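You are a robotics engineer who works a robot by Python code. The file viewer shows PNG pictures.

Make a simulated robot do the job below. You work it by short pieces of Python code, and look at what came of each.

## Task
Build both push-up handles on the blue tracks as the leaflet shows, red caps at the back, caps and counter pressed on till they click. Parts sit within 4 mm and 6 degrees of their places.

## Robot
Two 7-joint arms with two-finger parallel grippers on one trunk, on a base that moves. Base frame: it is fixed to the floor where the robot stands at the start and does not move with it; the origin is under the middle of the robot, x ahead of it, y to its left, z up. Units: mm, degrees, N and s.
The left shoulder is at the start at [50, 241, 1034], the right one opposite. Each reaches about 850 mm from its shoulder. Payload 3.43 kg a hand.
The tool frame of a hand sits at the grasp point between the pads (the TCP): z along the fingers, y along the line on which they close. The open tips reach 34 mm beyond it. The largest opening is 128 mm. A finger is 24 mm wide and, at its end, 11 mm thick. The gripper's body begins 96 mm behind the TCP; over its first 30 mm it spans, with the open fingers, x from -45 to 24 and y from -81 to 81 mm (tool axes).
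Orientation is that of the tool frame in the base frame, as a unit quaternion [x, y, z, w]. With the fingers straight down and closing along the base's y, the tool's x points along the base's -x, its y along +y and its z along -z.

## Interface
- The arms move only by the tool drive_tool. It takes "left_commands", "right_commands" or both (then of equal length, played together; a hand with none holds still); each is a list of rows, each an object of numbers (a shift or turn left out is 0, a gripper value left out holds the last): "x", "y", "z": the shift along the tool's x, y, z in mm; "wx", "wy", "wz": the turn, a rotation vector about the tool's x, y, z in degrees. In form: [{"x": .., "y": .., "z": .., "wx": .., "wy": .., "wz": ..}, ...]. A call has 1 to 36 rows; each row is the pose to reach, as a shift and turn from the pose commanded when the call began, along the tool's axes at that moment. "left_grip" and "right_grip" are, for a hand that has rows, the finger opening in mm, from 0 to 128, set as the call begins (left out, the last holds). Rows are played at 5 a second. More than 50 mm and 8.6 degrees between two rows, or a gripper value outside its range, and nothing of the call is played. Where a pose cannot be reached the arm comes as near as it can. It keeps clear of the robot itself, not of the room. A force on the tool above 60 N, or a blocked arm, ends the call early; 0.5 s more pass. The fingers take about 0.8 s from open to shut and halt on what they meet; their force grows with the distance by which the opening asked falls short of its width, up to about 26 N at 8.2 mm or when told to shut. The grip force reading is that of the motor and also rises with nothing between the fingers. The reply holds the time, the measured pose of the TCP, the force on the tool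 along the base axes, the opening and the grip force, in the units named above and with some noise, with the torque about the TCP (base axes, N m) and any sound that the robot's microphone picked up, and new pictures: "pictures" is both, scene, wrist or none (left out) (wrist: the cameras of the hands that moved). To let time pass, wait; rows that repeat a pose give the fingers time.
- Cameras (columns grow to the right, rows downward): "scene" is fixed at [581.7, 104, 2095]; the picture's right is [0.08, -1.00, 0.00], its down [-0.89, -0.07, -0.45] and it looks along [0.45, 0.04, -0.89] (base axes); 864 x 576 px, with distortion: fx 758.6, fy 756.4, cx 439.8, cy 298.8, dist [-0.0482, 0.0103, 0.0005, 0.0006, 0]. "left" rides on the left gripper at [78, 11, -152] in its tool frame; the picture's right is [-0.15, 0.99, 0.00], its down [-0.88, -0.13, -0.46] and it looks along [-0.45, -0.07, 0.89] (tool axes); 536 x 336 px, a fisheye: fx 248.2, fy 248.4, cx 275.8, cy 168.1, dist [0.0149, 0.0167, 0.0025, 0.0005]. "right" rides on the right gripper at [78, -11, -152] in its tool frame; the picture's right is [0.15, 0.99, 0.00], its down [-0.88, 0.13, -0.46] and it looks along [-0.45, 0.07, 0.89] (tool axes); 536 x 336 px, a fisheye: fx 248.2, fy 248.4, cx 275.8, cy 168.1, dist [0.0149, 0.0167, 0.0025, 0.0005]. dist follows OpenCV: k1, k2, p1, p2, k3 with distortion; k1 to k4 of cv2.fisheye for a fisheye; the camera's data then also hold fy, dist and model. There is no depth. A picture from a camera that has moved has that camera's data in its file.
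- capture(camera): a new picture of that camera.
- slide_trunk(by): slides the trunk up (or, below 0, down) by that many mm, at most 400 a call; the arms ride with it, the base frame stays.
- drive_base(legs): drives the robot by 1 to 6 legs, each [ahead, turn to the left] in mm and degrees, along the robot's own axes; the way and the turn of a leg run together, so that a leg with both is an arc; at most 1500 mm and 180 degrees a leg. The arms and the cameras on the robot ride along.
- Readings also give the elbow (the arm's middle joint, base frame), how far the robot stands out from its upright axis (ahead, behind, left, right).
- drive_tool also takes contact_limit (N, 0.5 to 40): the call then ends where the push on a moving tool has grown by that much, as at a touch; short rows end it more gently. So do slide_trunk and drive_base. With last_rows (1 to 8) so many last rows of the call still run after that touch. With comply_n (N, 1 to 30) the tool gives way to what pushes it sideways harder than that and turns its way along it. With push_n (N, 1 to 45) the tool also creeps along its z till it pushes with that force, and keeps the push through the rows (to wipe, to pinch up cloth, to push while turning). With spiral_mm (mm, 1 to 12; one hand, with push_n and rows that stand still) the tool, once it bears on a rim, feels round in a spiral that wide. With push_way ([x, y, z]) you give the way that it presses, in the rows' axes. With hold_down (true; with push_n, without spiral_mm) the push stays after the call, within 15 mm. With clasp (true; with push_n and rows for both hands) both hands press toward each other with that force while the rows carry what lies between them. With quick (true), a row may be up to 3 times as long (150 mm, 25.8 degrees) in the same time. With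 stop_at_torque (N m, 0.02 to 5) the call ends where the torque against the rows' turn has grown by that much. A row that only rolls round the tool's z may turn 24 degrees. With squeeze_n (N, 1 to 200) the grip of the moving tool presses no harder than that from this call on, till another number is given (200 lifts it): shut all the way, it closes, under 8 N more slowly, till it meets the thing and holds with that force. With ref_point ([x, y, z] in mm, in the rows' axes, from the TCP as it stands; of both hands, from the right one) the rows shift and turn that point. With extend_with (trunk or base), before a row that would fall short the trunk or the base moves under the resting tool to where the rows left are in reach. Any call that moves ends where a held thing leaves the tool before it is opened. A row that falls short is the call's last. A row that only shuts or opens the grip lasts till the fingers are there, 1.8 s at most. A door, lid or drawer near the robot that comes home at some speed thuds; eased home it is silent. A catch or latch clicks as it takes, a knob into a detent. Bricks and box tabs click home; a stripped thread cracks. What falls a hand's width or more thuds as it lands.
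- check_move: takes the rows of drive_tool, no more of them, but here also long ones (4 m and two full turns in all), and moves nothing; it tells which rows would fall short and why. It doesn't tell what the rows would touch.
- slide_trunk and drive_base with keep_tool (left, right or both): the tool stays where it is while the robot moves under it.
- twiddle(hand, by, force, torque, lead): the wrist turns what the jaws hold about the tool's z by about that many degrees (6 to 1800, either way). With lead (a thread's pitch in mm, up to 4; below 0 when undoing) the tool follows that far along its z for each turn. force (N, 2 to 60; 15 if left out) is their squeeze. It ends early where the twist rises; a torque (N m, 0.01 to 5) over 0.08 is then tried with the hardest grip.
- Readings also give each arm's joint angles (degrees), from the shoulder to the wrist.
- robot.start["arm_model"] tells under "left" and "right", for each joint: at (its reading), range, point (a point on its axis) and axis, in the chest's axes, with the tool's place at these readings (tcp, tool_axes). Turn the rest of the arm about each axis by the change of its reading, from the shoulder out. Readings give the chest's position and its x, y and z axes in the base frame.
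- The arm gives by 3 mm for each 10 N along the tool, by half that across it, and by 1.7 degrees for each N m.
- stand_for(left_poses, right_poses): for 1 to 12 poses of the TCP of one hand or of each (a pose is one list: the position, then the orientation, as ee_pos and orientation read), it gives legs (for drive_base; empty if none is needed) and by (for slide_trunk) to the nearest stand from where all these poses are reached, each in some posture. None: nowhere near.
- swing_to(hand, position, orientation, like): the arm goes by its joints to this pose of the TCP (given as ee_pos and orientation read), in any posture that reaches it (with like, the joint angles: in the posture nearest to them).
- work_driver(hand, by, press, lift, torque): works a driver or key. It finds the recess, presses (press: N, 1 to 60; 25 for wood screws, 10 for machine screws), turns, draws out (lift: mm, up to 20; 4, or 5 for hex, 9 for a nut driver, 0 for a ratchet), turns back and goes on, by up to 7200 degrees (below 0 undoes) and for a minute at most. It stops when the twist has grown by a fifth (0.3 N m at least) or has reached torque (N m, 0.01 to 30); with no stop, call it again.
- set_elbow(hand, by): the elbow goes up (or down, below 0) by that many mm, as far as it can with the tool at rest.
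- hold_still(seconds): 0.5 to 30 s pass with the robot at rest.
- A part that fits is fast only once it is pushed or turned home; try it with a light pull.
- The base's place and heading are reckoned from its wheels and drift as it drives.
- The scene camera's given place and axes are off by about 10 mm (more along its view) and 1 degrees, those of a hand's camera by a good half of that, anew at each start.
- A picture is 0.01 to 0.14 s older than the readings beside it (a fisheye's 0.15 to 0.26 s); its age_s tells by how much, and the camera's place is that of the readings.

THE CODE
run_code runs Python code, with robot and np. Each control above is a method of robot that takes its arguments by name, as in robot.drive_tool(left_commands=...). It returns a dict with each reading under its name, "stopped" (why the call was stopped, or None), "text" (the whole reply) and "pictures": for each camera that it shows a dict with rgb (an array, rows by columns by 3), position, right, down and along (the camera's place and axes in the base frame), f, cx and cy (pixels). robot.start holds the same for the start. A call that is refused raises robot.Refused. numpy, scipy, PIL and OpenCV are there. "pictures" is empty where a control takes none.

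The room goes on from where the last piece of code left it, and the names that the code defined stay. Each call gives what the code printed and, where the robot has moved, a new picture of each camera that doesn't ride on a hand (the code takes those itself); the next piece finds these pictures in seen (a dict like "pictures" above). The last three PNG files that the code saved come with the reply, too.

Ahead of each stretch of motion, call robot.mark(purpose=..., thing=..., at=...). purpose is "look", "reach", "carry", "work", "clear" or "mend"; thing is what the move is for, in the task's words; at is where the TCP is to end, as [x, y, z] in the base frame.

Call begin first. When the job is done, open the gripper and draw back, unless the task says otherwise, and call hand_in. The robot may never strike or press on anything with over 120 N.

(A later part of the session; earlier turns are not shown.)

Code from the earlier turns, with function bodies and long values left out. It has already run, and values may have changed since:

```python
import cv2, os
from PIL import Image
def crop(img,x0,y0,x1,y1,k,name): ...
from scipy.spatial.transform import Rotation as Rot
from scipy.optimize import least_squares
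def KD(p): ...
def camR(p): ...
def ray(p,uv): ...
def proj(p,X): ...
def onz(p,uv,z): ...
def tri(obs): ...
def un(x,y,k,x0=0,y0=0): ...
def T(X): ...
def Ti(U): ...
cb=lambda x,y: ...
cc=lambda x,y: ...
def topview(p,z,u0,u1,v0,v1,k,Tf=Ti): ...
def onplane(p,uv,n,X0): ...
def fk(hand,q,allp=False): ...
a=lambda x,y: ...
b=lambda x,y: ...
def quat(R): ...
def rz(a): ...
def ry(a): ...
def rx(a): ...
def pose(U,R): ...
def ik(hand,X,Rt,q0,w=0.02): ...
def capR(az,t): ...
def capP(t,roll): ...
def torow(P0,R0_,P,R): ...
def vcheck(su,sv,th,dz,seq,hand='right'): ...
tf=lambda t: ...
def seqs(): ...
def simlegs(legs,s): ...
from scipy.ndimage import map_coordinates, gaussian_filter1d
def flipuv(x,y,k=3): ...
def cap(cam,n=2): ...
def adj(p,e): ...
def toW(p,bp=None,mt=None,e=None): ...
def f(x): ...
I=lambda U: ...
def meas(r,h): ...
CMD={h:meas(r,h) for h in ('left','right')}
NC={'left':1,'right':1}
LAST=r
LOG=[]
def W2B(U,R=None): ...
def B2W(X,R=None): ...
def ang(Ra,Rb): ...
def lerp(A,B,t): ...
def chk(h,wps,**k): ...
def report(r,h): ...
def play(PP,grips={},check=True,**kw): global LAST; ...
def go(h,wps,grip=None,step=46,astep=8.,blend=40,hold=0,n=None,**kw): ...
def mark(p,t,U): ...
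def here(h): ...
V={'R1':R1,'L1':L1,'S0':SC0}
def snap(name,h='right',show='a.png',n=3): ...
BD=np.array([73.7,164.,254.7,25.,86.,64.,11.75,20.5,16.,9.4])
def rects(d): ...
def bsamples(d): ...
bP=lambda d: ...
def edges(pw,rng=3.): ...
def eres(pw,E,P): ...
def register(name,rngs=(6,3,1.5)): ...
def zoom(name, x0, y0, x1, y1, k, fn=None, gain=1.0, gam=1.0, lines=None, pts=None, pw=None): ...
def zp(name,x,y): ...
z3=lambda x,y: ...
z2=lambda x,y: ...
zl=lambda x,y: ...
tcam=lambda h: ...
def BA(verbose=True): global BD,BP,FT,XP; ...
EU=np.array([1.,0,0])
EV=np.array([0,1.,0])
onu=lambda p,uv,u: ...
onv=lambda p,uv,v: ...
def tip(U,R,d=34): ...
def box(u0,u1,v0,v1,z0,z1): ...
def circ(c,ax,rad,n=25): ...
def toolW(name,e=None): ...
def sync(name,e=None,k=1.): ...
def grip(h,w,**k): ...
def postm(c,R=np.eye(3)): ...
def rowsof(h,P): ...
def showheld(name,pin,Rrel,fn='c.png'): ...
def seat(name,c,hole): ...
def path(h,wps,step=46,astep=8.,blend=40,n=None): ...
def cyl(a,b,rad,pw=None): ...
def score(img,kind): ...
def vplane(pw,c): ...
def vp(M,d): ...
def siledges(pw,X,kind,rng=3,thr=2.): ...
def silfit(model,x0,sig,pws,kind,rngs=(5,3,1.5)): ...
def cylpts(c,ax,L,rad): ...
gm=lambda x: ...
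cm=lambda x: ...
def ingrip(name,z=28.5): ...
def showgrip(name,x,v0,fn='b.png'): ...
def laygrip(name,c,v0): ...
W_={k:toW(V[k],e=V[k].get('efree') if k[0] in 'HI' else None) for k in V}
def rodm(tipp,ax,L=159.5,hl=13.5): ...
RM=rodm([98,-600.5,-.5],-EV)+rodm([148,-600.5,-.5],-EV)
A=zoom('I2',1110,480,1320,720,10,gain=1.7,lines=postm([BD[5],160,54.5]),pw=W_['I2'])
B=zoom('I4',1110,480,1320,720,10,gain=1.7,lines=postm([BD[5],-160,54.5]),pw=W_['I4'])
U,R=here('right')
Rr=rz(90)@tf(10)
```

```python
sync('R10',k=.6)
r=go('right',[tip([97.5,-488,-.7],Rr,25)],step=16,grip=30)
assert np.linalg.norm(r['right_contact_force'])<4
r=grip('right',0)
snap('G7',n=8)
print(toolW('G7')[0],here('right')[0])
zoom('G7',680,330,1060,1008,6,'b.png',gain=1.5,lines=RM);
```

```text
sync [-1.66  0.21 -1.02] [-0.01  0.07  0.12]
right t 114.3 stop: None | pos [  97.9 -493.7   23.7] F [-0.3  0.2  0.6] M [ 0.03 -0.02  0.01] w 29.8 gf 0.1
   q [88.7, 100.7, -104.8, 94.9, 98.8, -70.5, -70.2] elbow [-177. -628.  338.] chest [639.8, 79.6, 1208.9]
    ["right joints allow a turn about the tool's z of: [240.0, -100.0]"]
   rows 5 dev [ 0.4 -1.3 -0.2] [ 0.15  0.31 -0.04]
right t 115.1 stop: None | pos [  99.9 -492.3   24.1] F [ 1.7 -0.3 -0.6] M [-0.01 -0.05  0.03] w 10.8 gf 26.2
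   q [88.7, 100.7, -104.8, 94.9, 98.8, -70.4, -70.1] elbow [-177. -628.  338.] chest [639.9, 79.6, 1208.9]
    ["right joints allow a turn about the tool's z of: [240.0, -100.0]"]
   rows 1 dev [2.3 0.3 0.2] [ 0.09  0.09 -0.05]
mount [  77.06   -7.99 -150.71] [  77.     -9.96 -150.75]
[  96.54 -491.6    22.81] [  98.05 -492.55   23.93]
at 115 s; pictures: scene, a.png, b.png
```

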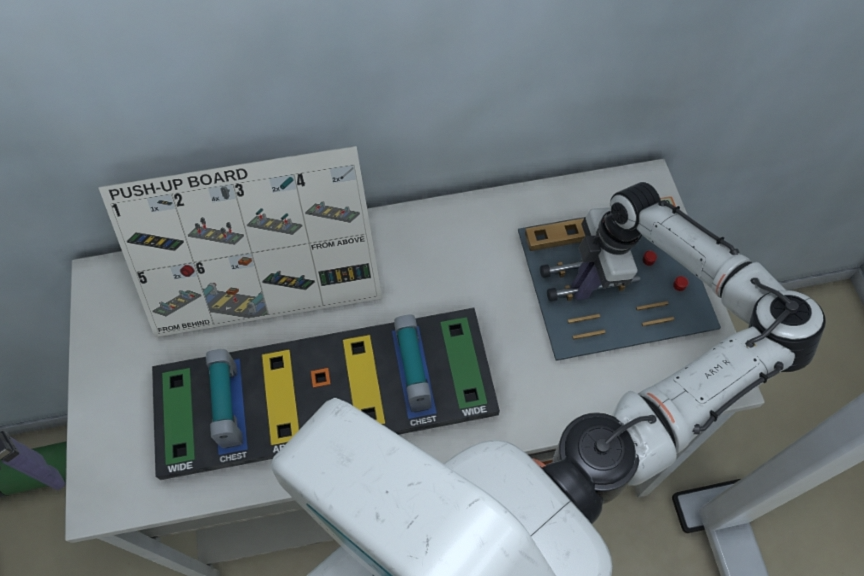

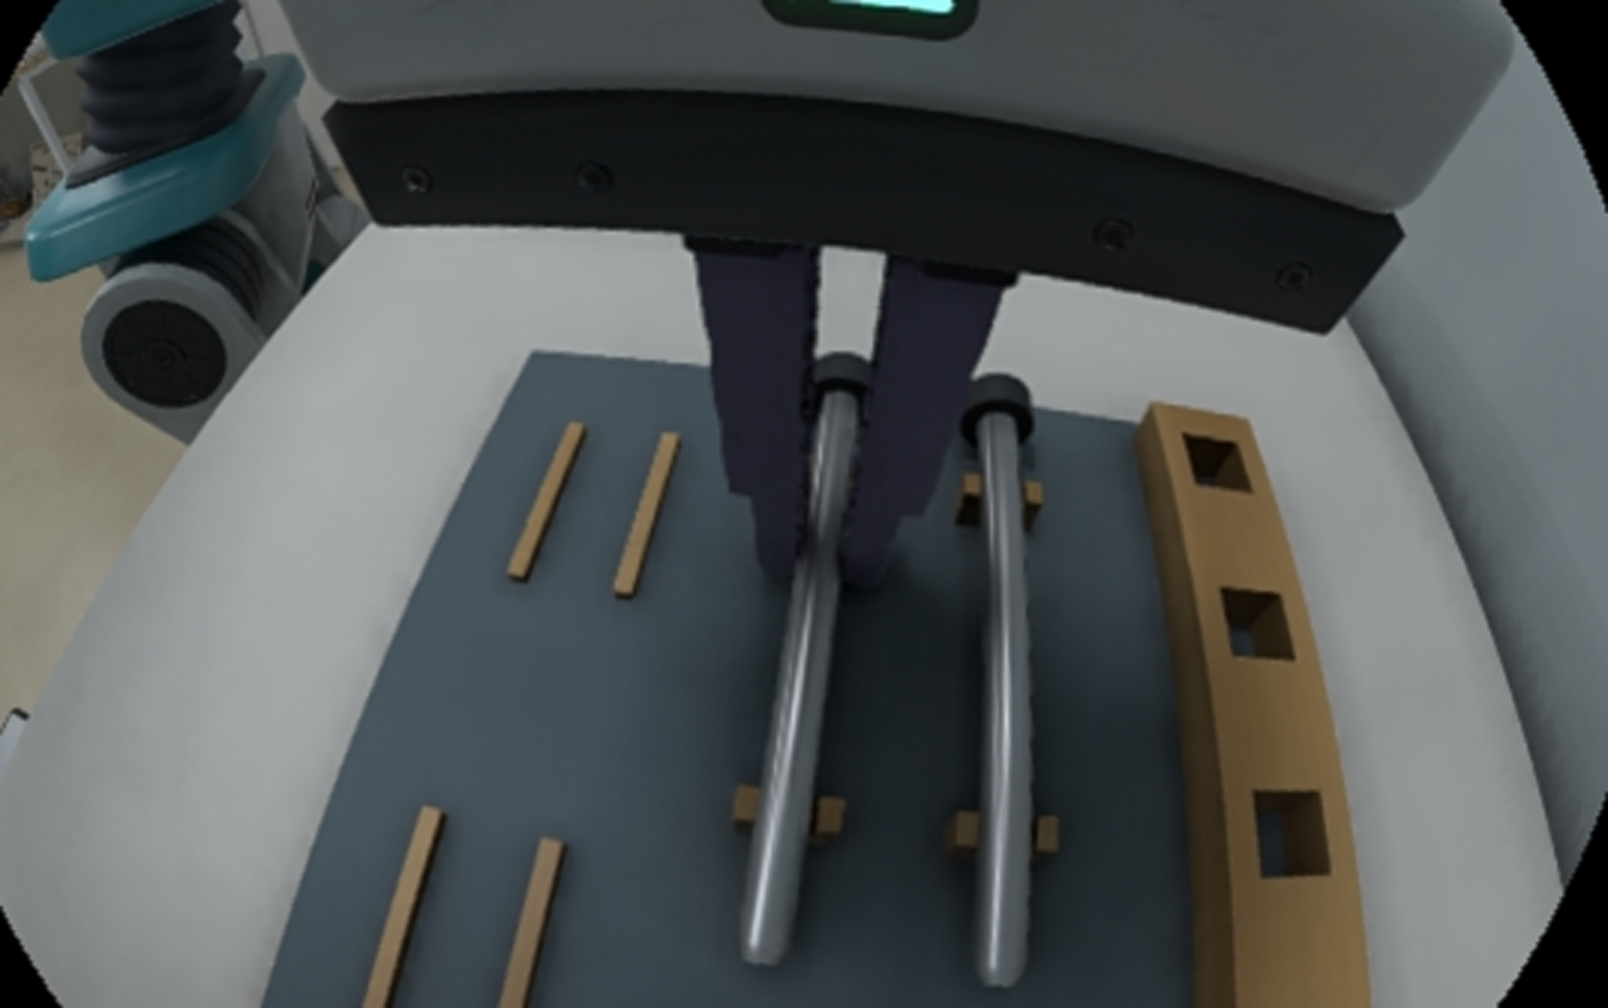

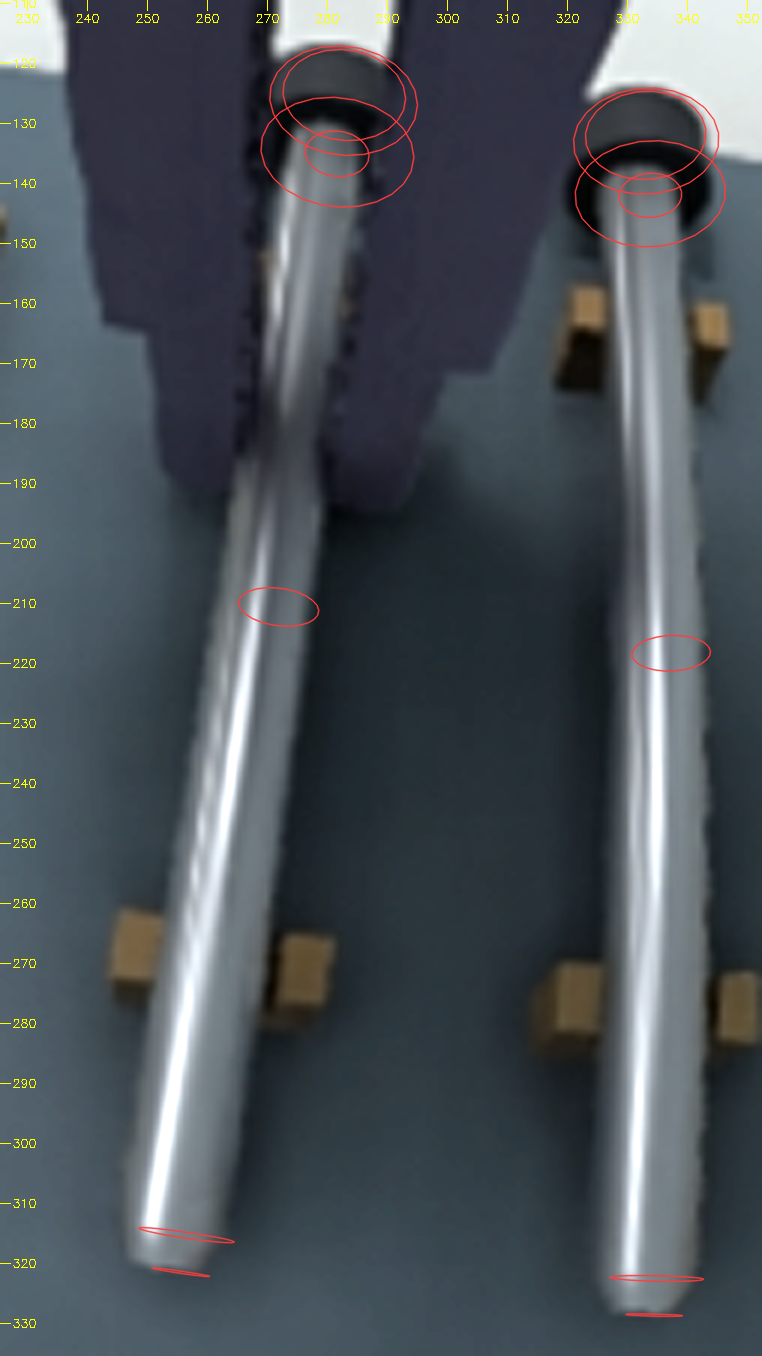

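```python
def regpts(name,d):
    p=V[name];X=np.array([XP[k] for k in d]);uv=np.array([flipuv(*a) for a in d.values()])
    so=least_squares(lambda e:np.r_[((proj(toW(p,e=e),X)-uv)/.5).ravel(),e/[1.2,1.2,1.2,.15,.15,.15]],np.zeros(6));p['efree']=so.x;print(name,so.x,so.fun.std());return so.x
e=regpts('G7',dict(trayFL=(532,351),sock0=(1236,440),sock1=(1254,493),sock2=(1197,486),sock3=(1183,433)))
Ug,Rg_=toolW('G7',e);print(Ug)
tW=onz(toW(V['G7'],e=e),zp('G7',165,1274),-.6);print(tW)
rtip=Rg_.T@(tW-Ug);rax=Rg_.T@-EV;rax[1]=rtip[1]/112;print(rtip,rax)
Rp=rz(180)@tf(10);tgt=np.array([-83.5,BD[1],54.7])-Rp@rtip
U0,_=here('right')
mark('carry','rod',tgt+[100,0,0])
r=go('right',[(U0+[0,0,45],Rr),(U0+[-15,50,120],rz(100)@tf(10)),(tgt+[-5,-25,52],Rp),(tgt+[-8,0,3],Rp),(tgt,Rp)],blend=30,hold=1)
snap('H7',n=8);register('H7')
def showrod(name,rtip,rax,v0,fn='b.png'):
    e=V[name]['efree'];Uh,Rh=toolW(name,e);c=Uh+Rh@rtip;ax=Rh@rax;print('tip at',c,ax*57.3,'tool',Uh,'kin',toolW(name)[0],here('right')[0])
    L=rodm(c,ax)+postm([-BD[5],v0,54.7],rz(180))+[circ([-73.4,v0,54.7],EU,6.5)]
    A=zoom(name,640,330,960,1008,5,gain=1.7,lines=L,pw=toW(V[name],e=e));B=zoom(name,640,330,960,1008,5,gain=1.7)
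    Image.fromarray(np.hstack([A,B])).save(fn);return c,ax
c,ax=showrod('H7',rtip,rax,BD[1])
```

```text
G7 [-0.83 -0.89  0.19  0.06 -0.05  0.09] 0.5853198732749224
[  97.66 -492.22   22.01]
[  97.43 -601.64   -0.6 ]
[111.68   0.13   3.33] [ 0.98  0.   -0.17]
right t 119.8 stop: None | pos [-191.7  161.    77.2] F [-0.6  0.2 -1.4] M [0.01 0.04 0.02] w 10.8 gf 26.1
   q [88.3, -11.0, -94.2, 71.6, 98.8, -82.2, -69.6] elbow [ -62. -128.  333.] chest [640.8, 80.1, 1209.0]
    ["right joints allow a turn about the tool's z of: [250.0, -100.0]"]
   rows 23 dev [ 1.2  0.8 -0.1] [ 0.13 -0.16 -0.18]
mount [  75.29  -10.7  -152.09] [  75.98  -10.86 -152.33]
H7 edges 59 of 59 rms 0.11 e [-0.52  1.3   1.07 -0.03 -0.27 -0.09] bias 0.2
tip at [-86.37 160.58  55.33] [57.3  -0.23  0.13] tool [-195.84  160.92   77.7 ] kin [-193.93  159.8    77.62] [-192.66  160.31   77.34]
at 120 s; pictures: scene, a.png, b.png
```

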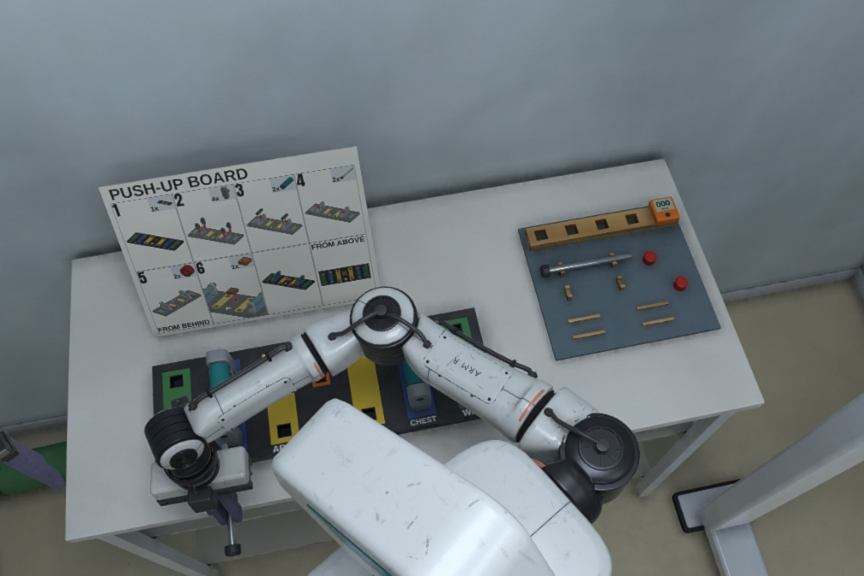

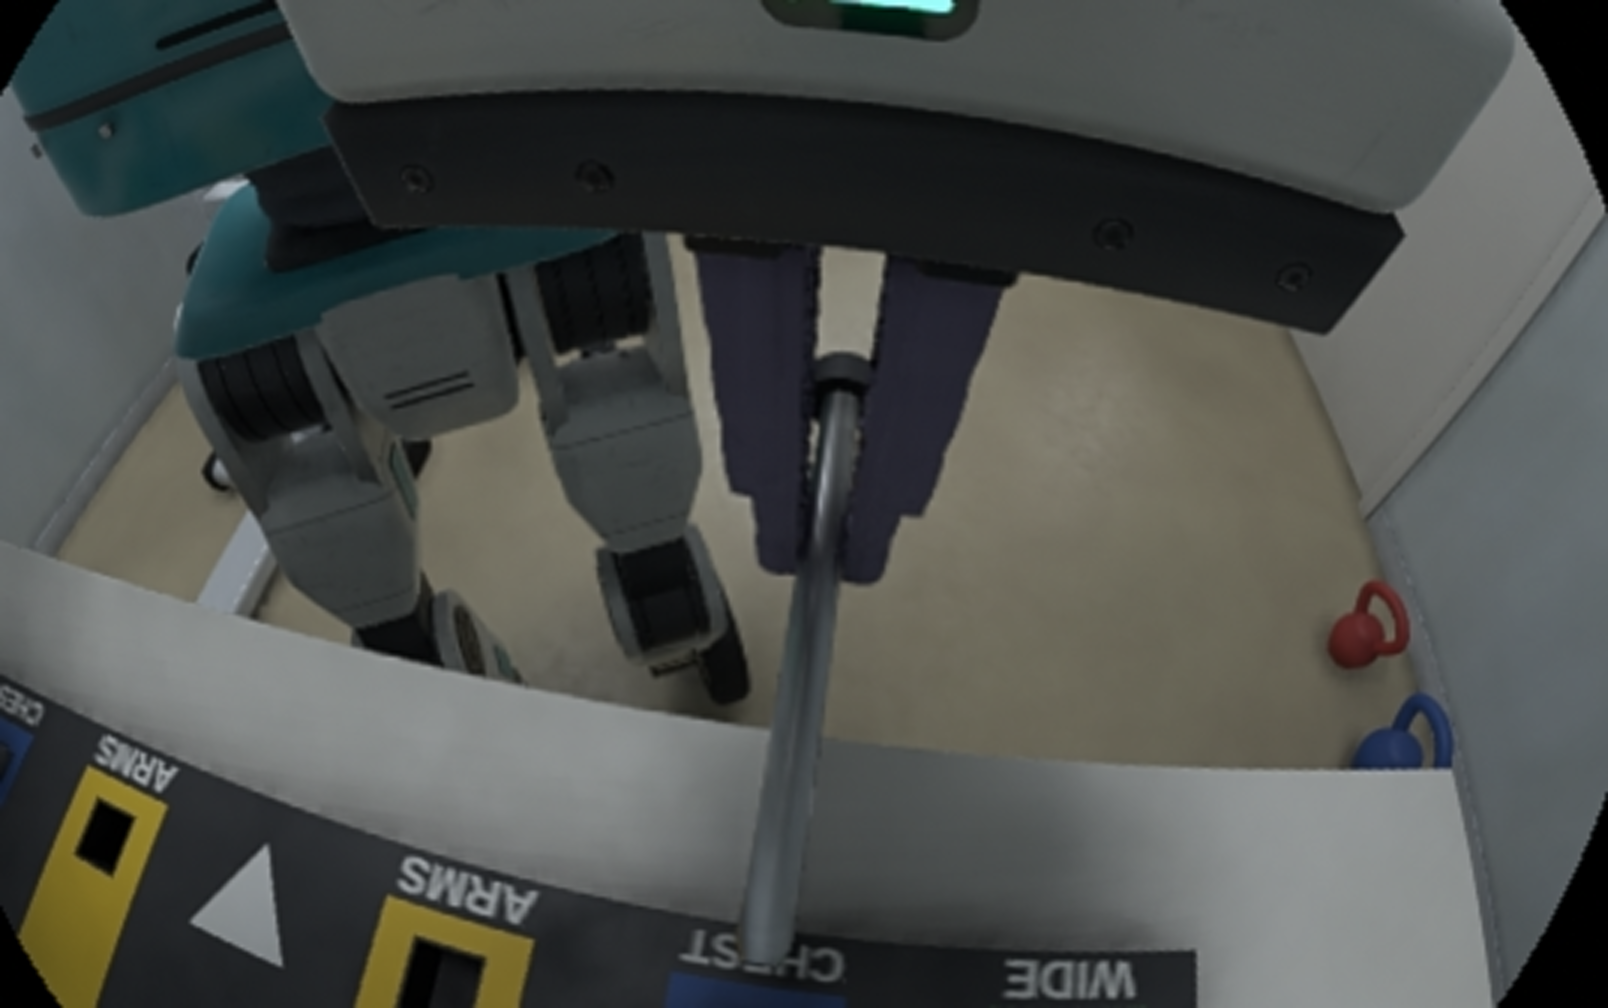

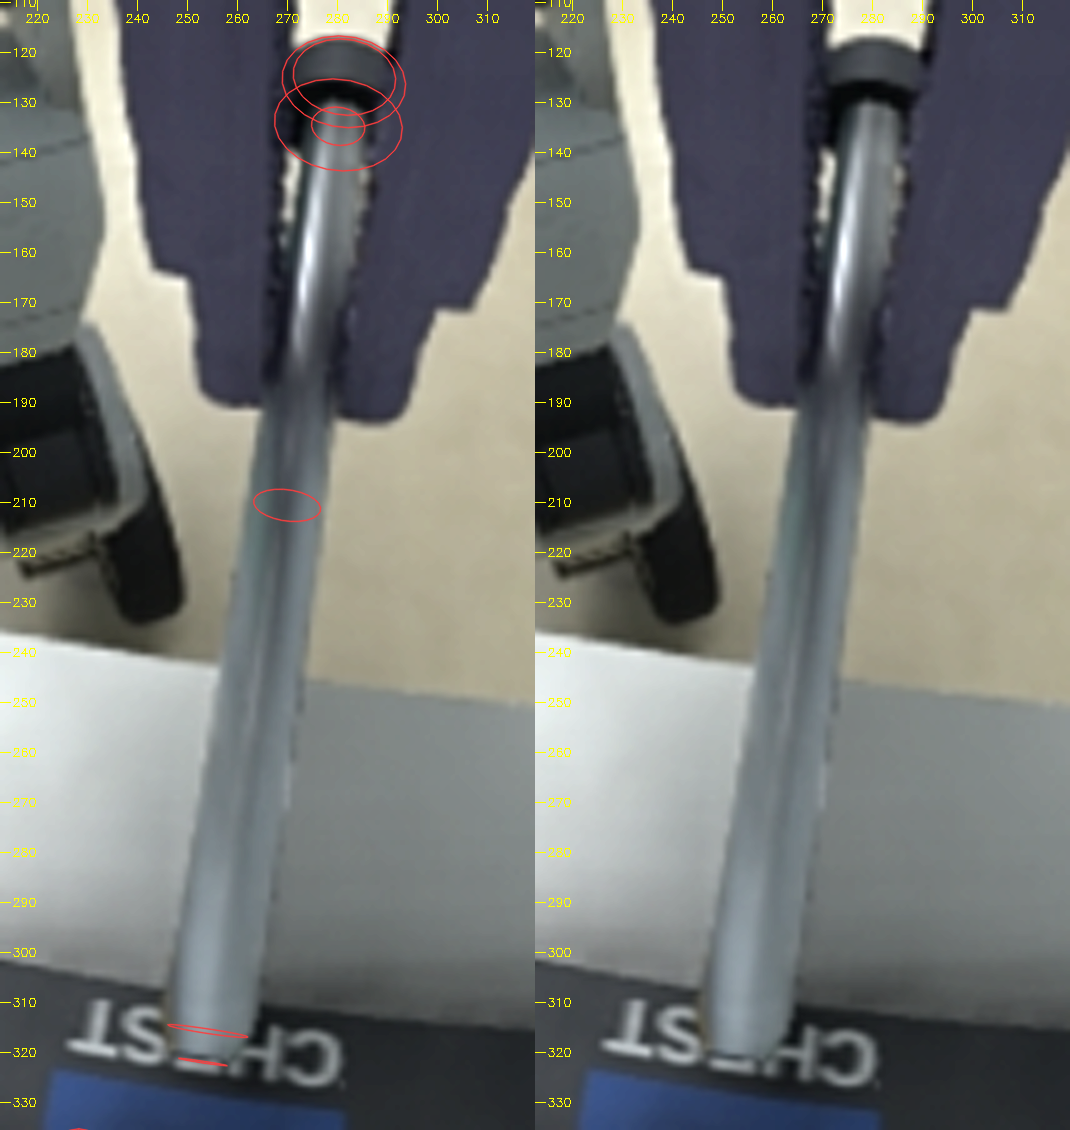

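```python
def insrod(name,c,v0,z0=54.6,depth=92):
    sync(name,V[name]['efree']);U,R=here('right');d=np.array([0,v0-c[1],z0-c[2]]);g=-73.4-c[0]
    ss=[(.6,g*.3),(1,g*.65)]+[(1,g+s) for s in [-1,1.5,4,7,11,16,20,23,26,30,35,45,55,65,75,depth-8,depth-3,depth]]
    return play({'right':[W2B(U+d*a+[s,0,0],R) for a,s in ss]},contact_limit=4)
mark('work','rod',tgt+[102,0,0])
r=insrod('H7',c,BD[1])
snap('I7',n=8);register('I7');c,ax=showrod('I7',rtip,rax,BD[1])
```

```text
sync [-3.18  0.61  0.36] [ 0.25 -0.13 -0.13]
right t 121.7 stop: stopped in row 7 (right hand): the force on the tool changed by as much as was asked; the commanded pose now lies on the row's line, as far along as the tool got | pos [-177.5  159.7   77.5] F [-1.6  0.2 -0.5] M [0.   0.04 0.02] w 10.8 gf 25.6
   q [88.6, -10.1, -94.9, 70.2, 99.7, -81.9, -72.0] elbow [ -60. -132.  336.] chest [639.5, 80.0, 1207.8]
    ["right joints allow a turn about the tool's z of: [250.0, -100.0]", "stopped in row 7 (right hand): the force on the tool changed by as much as was asked; the commanded pose now lies on the row's line, as far along as the tool got"]
   rows 20 dev [-86.6  -0.7   0.6] [-0.26  0.02 -0.  ]
mount [  76.54  -12.3  -150.63] [  76.31  -12.32 -150.4 ]
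I7 edges 88 of 88 rms 0.11 e [ 0.58 -1.38  3.27 -0.09  0.09  0.16] bias 0.23
tip at [-70.1  159.24  50.54] [57.3  -0.27  0.17] tool [-179.59  159.8    72.82] kin [-178.64  160.72   76.14] [-177.23  159.65   77.71]
at 122 s; pictures: scene, a.png, b.png
```

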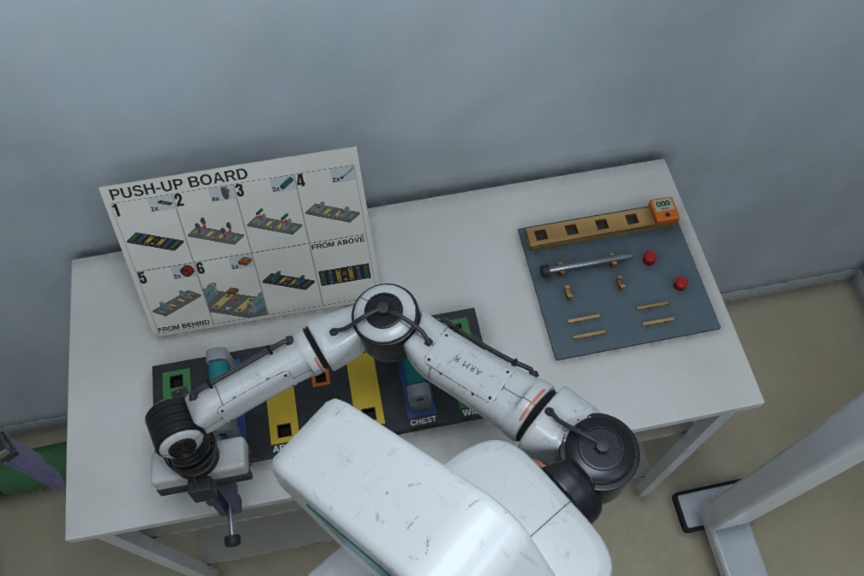

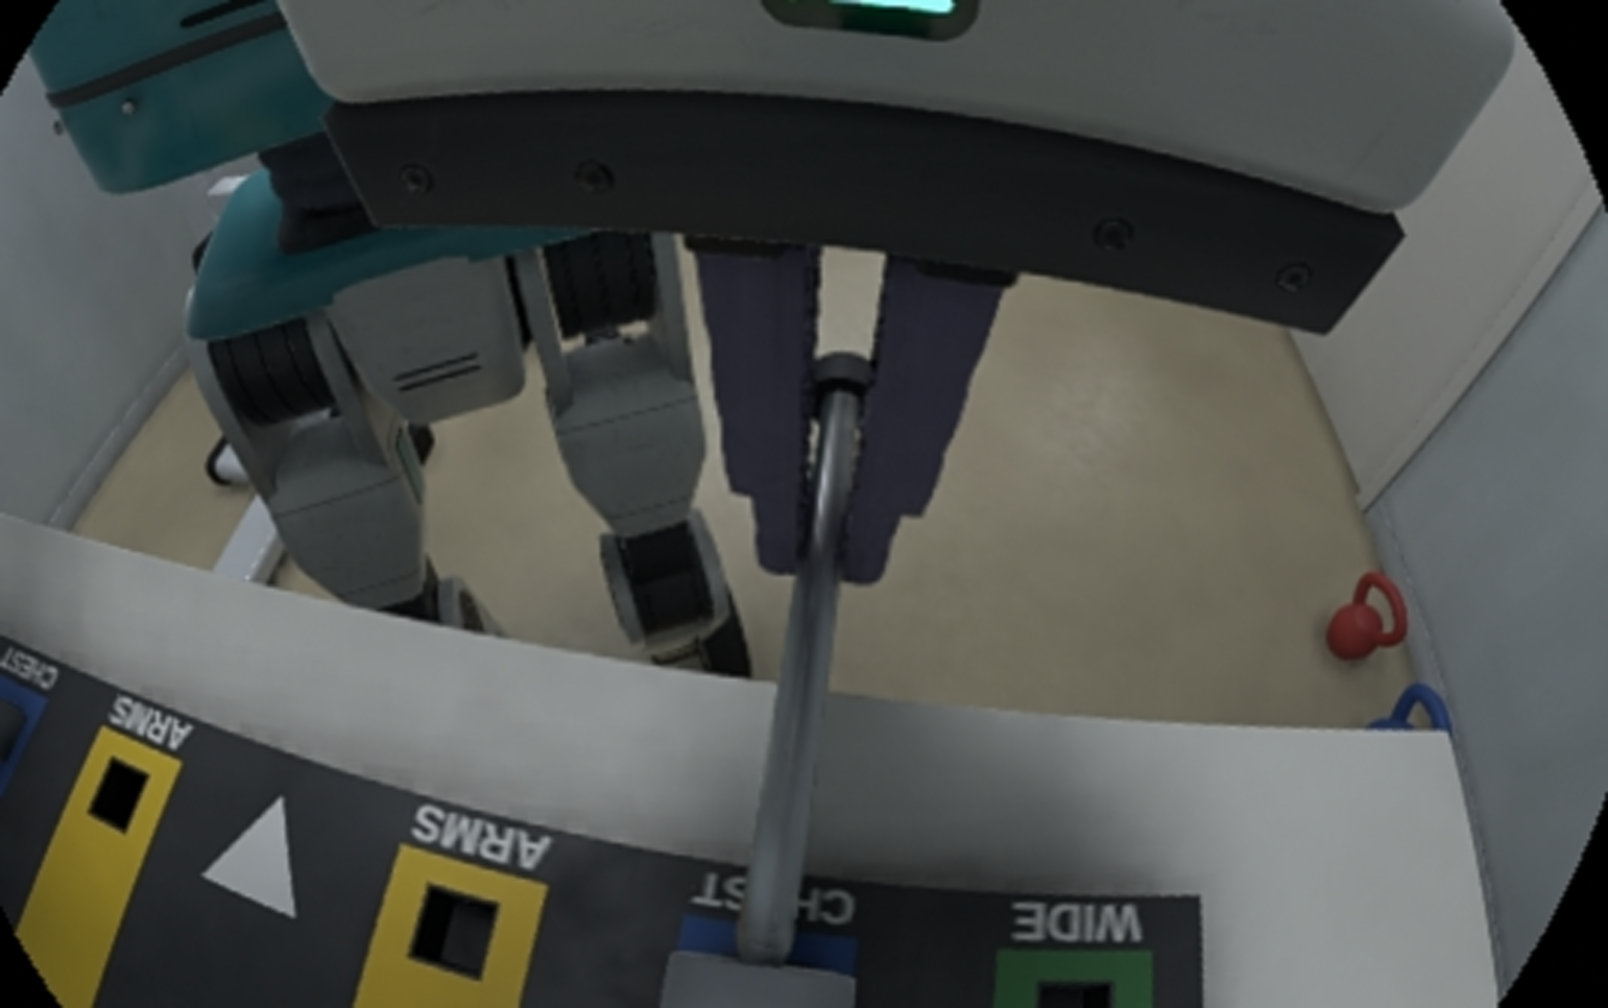

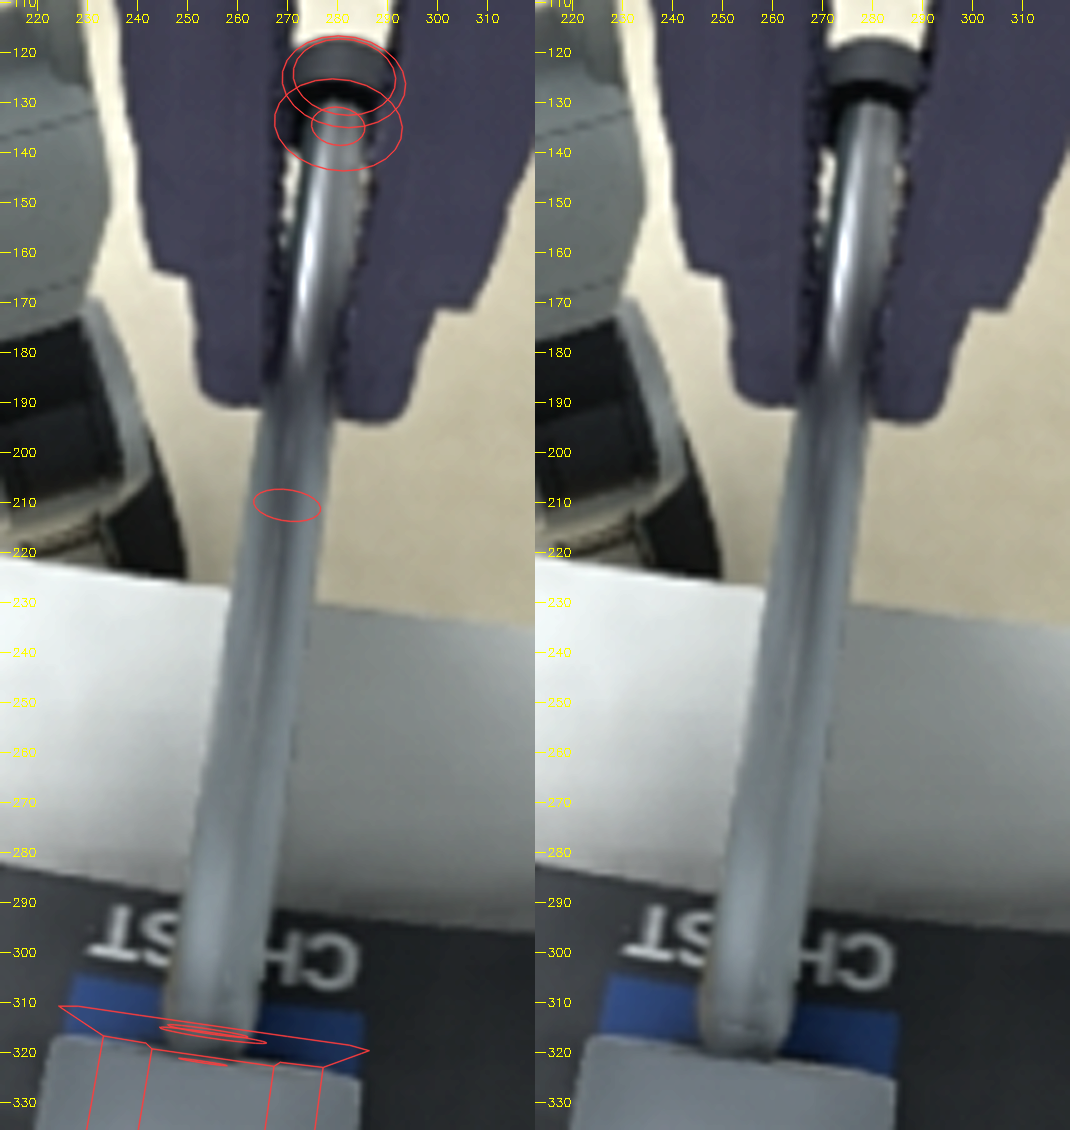

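```python
snap('L2','left',None,10);register('L2')
snap('S2','scene',None,8);V['S2']['e']=V['S1']['e'];register('S2',(3,1.5))
zoom('L2',700,480,1250,900,8,'a.png',gain=1.6)
def photoreg(name,refs,u0=-100,u1=100,v0=-285,v1=285,sig=(3,3,3,.2,.2,.2)):
    # align the board's flat top with well registered views
    p=V[name];uu,vv=np.meshgrid(np.arange(u0,u1,1.),np.arange(v0,v1,1.));X=np.c_[uu.ravel(),vv.ravel(),0*uu.ravel()]
    def prep(im,s): g=np.log(im.astype(np.float32)@np.float32([.3,.59,.11])+25);return cv2.GaussianBlur(g,(0,0),s)-cv2.GaussianBlur(g,(0,0),3.5)
    smp=lambda im,uv:map_coordinates(im,[uv[:,1],uv[:,0]],order=1,mode='nearest')
    e=p['efree'].copy();g=prep(p['rgb'],.8);XX=[];TT=[]
    for k in refs:
        uv=proj(toW(V[k],e=V[k]['efree']),X);u2=proj(toW(p,e=e),X);t=smp(prep(V[k]['rgb'],.6),uv)
        m=(uv>3).all(1)&(uv<[532,332]).all(1)&(u2>3).all(1)&(u2<[532,332]).all(1)&(cv2.blur(np.abs(t).reshape(uu.shape),(5,5)).ravel()>.04);XX.append(X[m]);TT.append(t[m])
    XX=np.concatenate(XX);TT=np.concatenate(TT)
    def f(x): r_=(smp(g,proj(toW(p,e=x[:6]),XX))-x[6]*TT)/.05;return np.r_[np.sign(r_)*np.sqrt(np.log1p(r_**2))*.4,x[:6]/sig]
    so=least_squares(lambda x:f(x-100),np.r_[e,1]+100,diff_step=1e-4);x=so.x-100
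    print(name,len(XX),x,toolW(name,x[:6])[0]);return x[:6]
for k in ('H7','I7'):
    for refs in (['I5'],['H5'],['H1'],['I1']):
        e=photoreg(k,refs);Uh,Rh=toolW(k,e);print('   tip',Uh+Rh@rtip)
```

```text
mount [  77.2    11.25 -153.6 ] [  76.75   12.51 -152.6 ]
L2 edges 209 of 212 rms 0.17 e [ 0.35 -0.03  0.64 -0.1  -0.07  0.14] bias 0.13
S2 edges 160 of 161 rms 0.12 e [-0.23 -2.89  0.25 -0.13  0.01  0.  ] bias 0.2
H7 13914 [-1.64  3.16  4.06  0.83  0.05  0.04  0.71] [-197.03  160.91   74.68]
   tip [-87.22 160.62  54.03]
H7 13893 [-1.56  3.36  4.1   0.85  0.05  0.01  0.71] [-197.13  160.84   74.71]
   tip [-87.32 160.61  54.11]
H7 6065 [-1.95  3.86  3.3   0.82  0.12  0.1   0.67] [-197.16  160.98   75.71]
   tip [-87.35 160.64  55.07]
H7 6410 [-1.12  4.09  3.71  0.97 -0.02  0.01  0.71] [-197.14  160.58   75.24]
   tip [-87.29 160.29  54.84]
I7 17459 [-0.2   0.79  4.95  0.66  0.24  0.21  0.72] [-180.51  160.01   71.28]
   tip [-70.74 159.51  50.46]
I7 17525 [-0.19  0.64  5.01  0.63  0.26  0.2   0.72] [-180.51  159.96   71.2 ]
   tip [-70.74 159.48  50.32]
I7 9010 [-0.97  1.5   5.06  0.78  0.42  0.35  0.64] [-180.88  160.17   71.35]
   tip [-71.05 159.58  50.82]
I7 9306 [-0.58  0.93  4.76  0.67  0.36  0.29  0.7 ] [-180.51  160.03   71.47]
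   tip [-70.72 159.48  50.71]
at 122 s; pictures: a.png
```

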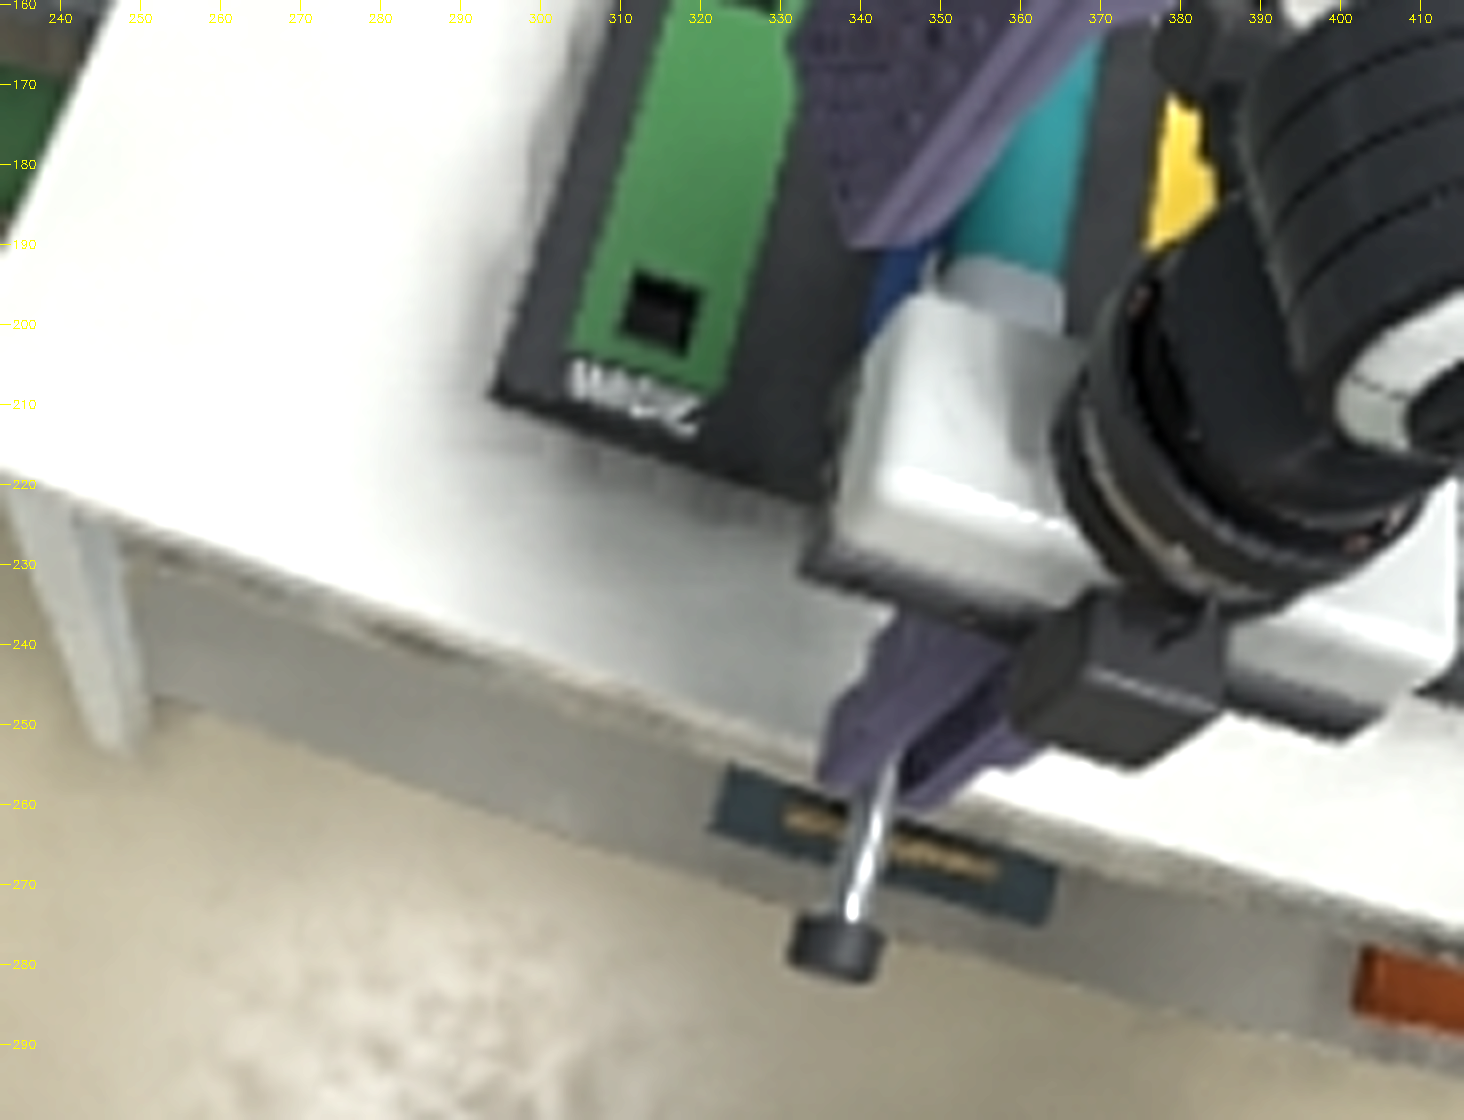

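```python
def fkW(r,h='right'):
    X,Rt=fk(h,r[h+'_joint angles']);C=np.array(r['chest axes']).T;return B2W(C@X+r['chest position'],C@Rt)
for r_ in LOG[-14:]: print(r_['clock'],fkW(r_)[0],B2W(np.array(r_['right_ee_pos']))-fkW(r_)[0],np.array(r_['chest axes'][2])*1000)
for k,pp in (('H7',[(535,938),(387,897),(1197,951),(267,843),(168,803)]),('I7',[(549,884),(403,843),(1201,896),(283,797),(182,761)])):
    print(k,np.array([onz(toW(V[k]),flipuv(*a_),0)[:2] for a_ in pp]).ravel())
def boardlines():
    return [np.concatenate([np.linspace(a,b,12) for a,b in zip(c4,c4[1:]+c4[:1])]) for c4 in [[(cu+hu*s,cv_+hv_*t,0) for s,t in((1,1),(1,-1),(-1,-1),(-1,1))] for cu,cv_,hu,hv_,_,_ in rects(BD)+[(0,0,99.5,289,0,0)]]]
A=zoom('H7',0,680,1260,1008,4,gain=1.7,lines=boardlines());B=zoom('I7',0,680,1260,1008,4,gain=1.7,lines=boardlines());Image.fromarray(np.vstack([A,B])).save('a.png')
```

```text
89.6 [  1.76 160.25 124.94] [-0.26  0.42  1.58] [   0.1    0.  1000. ]
93.0 [ -0.64 162.29  82.24] [ 0.1  -0.76  0.18] [  -0.1   -0.1 1000. ]
93.7 [  0.42 162.25  82.27] [ 0.1   0.31 -0.74] [   0.    0. 1000.]
99.3 [  28.71 -611.02   55.3 ] [-0.69 -0.25  0.52] [   0.    0. 1000.]
100.7 [  27.52 -609.2    26.24] [-0.48 -1.87  0.08] [   0.    0. 1000.]
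101.7 [  27.79 -608.75   26.37] [-0.41 -1.9   0.05] [   0.    0. 1000.]
105.4 [   0.75 -161.17  126.66] [ 0.5  -0.45  0.07] [   0.     0.1 1000. ]
108.7 [   2.04 -157.77   82.61] [1.02 0.19 1.41] [   0.    -0.1 1000. ]
109.2 [   2.12 -157.82   82.57] [0.96 0.34 1.45] [   0.    0. 1000.]
113.0 [  96.96 -497.07   53.25] [-1.24 -0.2  -0.93] [   0.    0. 1000.]
114.3 [  96.86 -493.07   23.42] [ 1.05 -0.6   0.3 ] [   0.    0. 1000.]
115.1 [  97.38 -492.94   23.36] [2.54 0.62 0.76] [   0.1    0.  1000. ]
119.8 [-191.57  160.57   78.29] [-0.1   0.38 -1.07] [   0.1    0.  1000. ]
121.7 [-178.08  160.47   75.4 ] [ 0.59 -0.79  2.12] [  -0.1    0.  1000. ]
H7 [-81.24  95.26 -80.05  46.74 -97.11 289.38 -82.61  -2.02 -81.38 -50.16]
I7 [-82.42  96.87 -82.39  48.32 -98.75 291.72 -83.74  -0.17 -82.18 -49.14]
at 122 s; pictures: a.png
```

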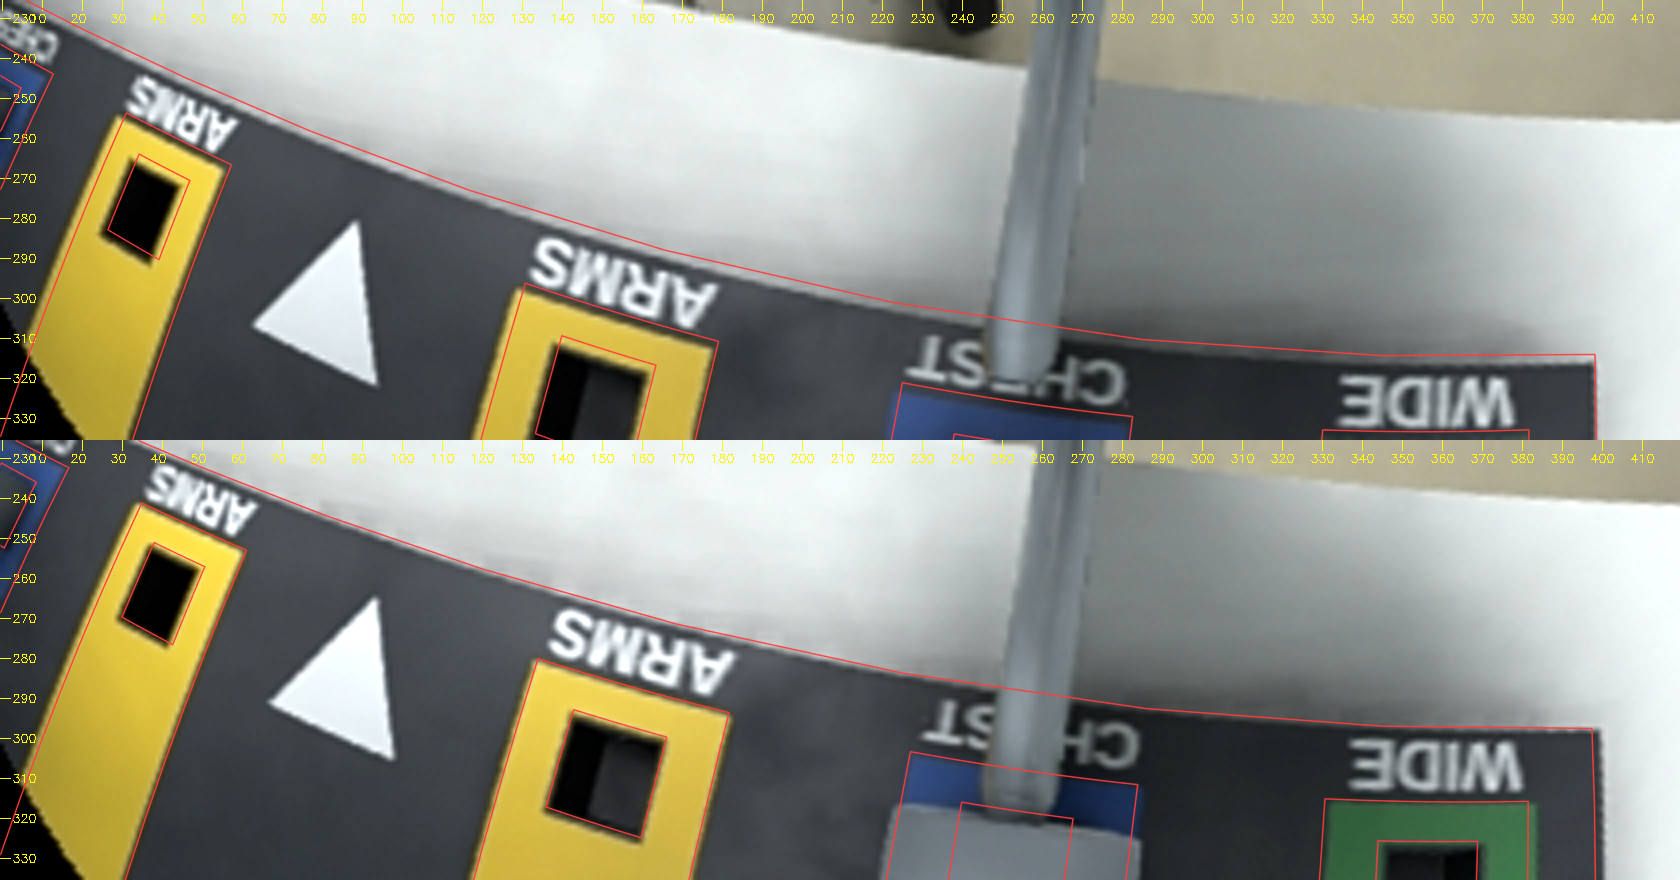

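```python
def meas(r,h):
    X,Rt=fk(h,r[h+'_joint angles']);C=np.array(r['chest axes']).T;Rt=Rot.from_matrix(C@Rt).as_matrix()
    return lerp((C@X+r['chest position'],Rt),(np.array(r[h+'_ee_pos'],float),Rot.from_quat(r[h+'_orientation']).as_matrix()),.2)
CMD['right']=meas(LAST,'right');NC['right']=3
U,R=here('right');print(U,U+R@rtip,R@rax*57.3)
d=np.array([0,.5,3.7]);g=-3.
ss=[(.5,-3.),(1,-3.5)]+[(1,g+s) for s in [1.5,4,7,11,16,20,23,26,30,35,45,55,65,75,84,89,92]]
mark('mend','rod',U+d+[89,0,0])
r=play({'right':[W2B(U+d*a+[s,0,0],R) for a,s in ss]},contact_limit=4)
snap('I7b',n=8);register('I7b');c,ax=showrod('I7b',rtip,rax,BD[1])
```

```text
[-177.96  160.31   75.82] [-68.51 159.9   53.34] [57.3  -0.23  0.07]
right t 126.8 stop: None | pos [-88.9 160.6  79.2] F [-1.   0.1 -0.1] M [-0.   -0.04 -0.01] w 10.8 gf 26.4
   q [87.8, -7.6, -92.9, 57.2, 99.4, -86.1, -87.2] elbow [ -50. -137.  333.] chest [639.5, 80.0, 1207.7]
    ["right joints allow a turn about the tool's z of: [260.0, -80.0]"]
   rows 19 dev [ 0.1 -0.2 -0.3] [-0.08 -0.07  0.14]
mount [  77.75  -11.2  -152.65] [  77.66  -11.39 -152.46]
I7b edges 256 of 256 rms 0.14 e [ 0.61  1.97  2.97 -0.09 -0.1   0.11] bias 0.26
tip at [ 17.48 159.54  56.28] [57.3  -0.26  0.18] tool [-92.01 159.99  78.55] kin [-88.54 160.74  79.57] [-88.95 160.76  79.44]
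at 127 s; pictures: scene, a.png, b.png
```

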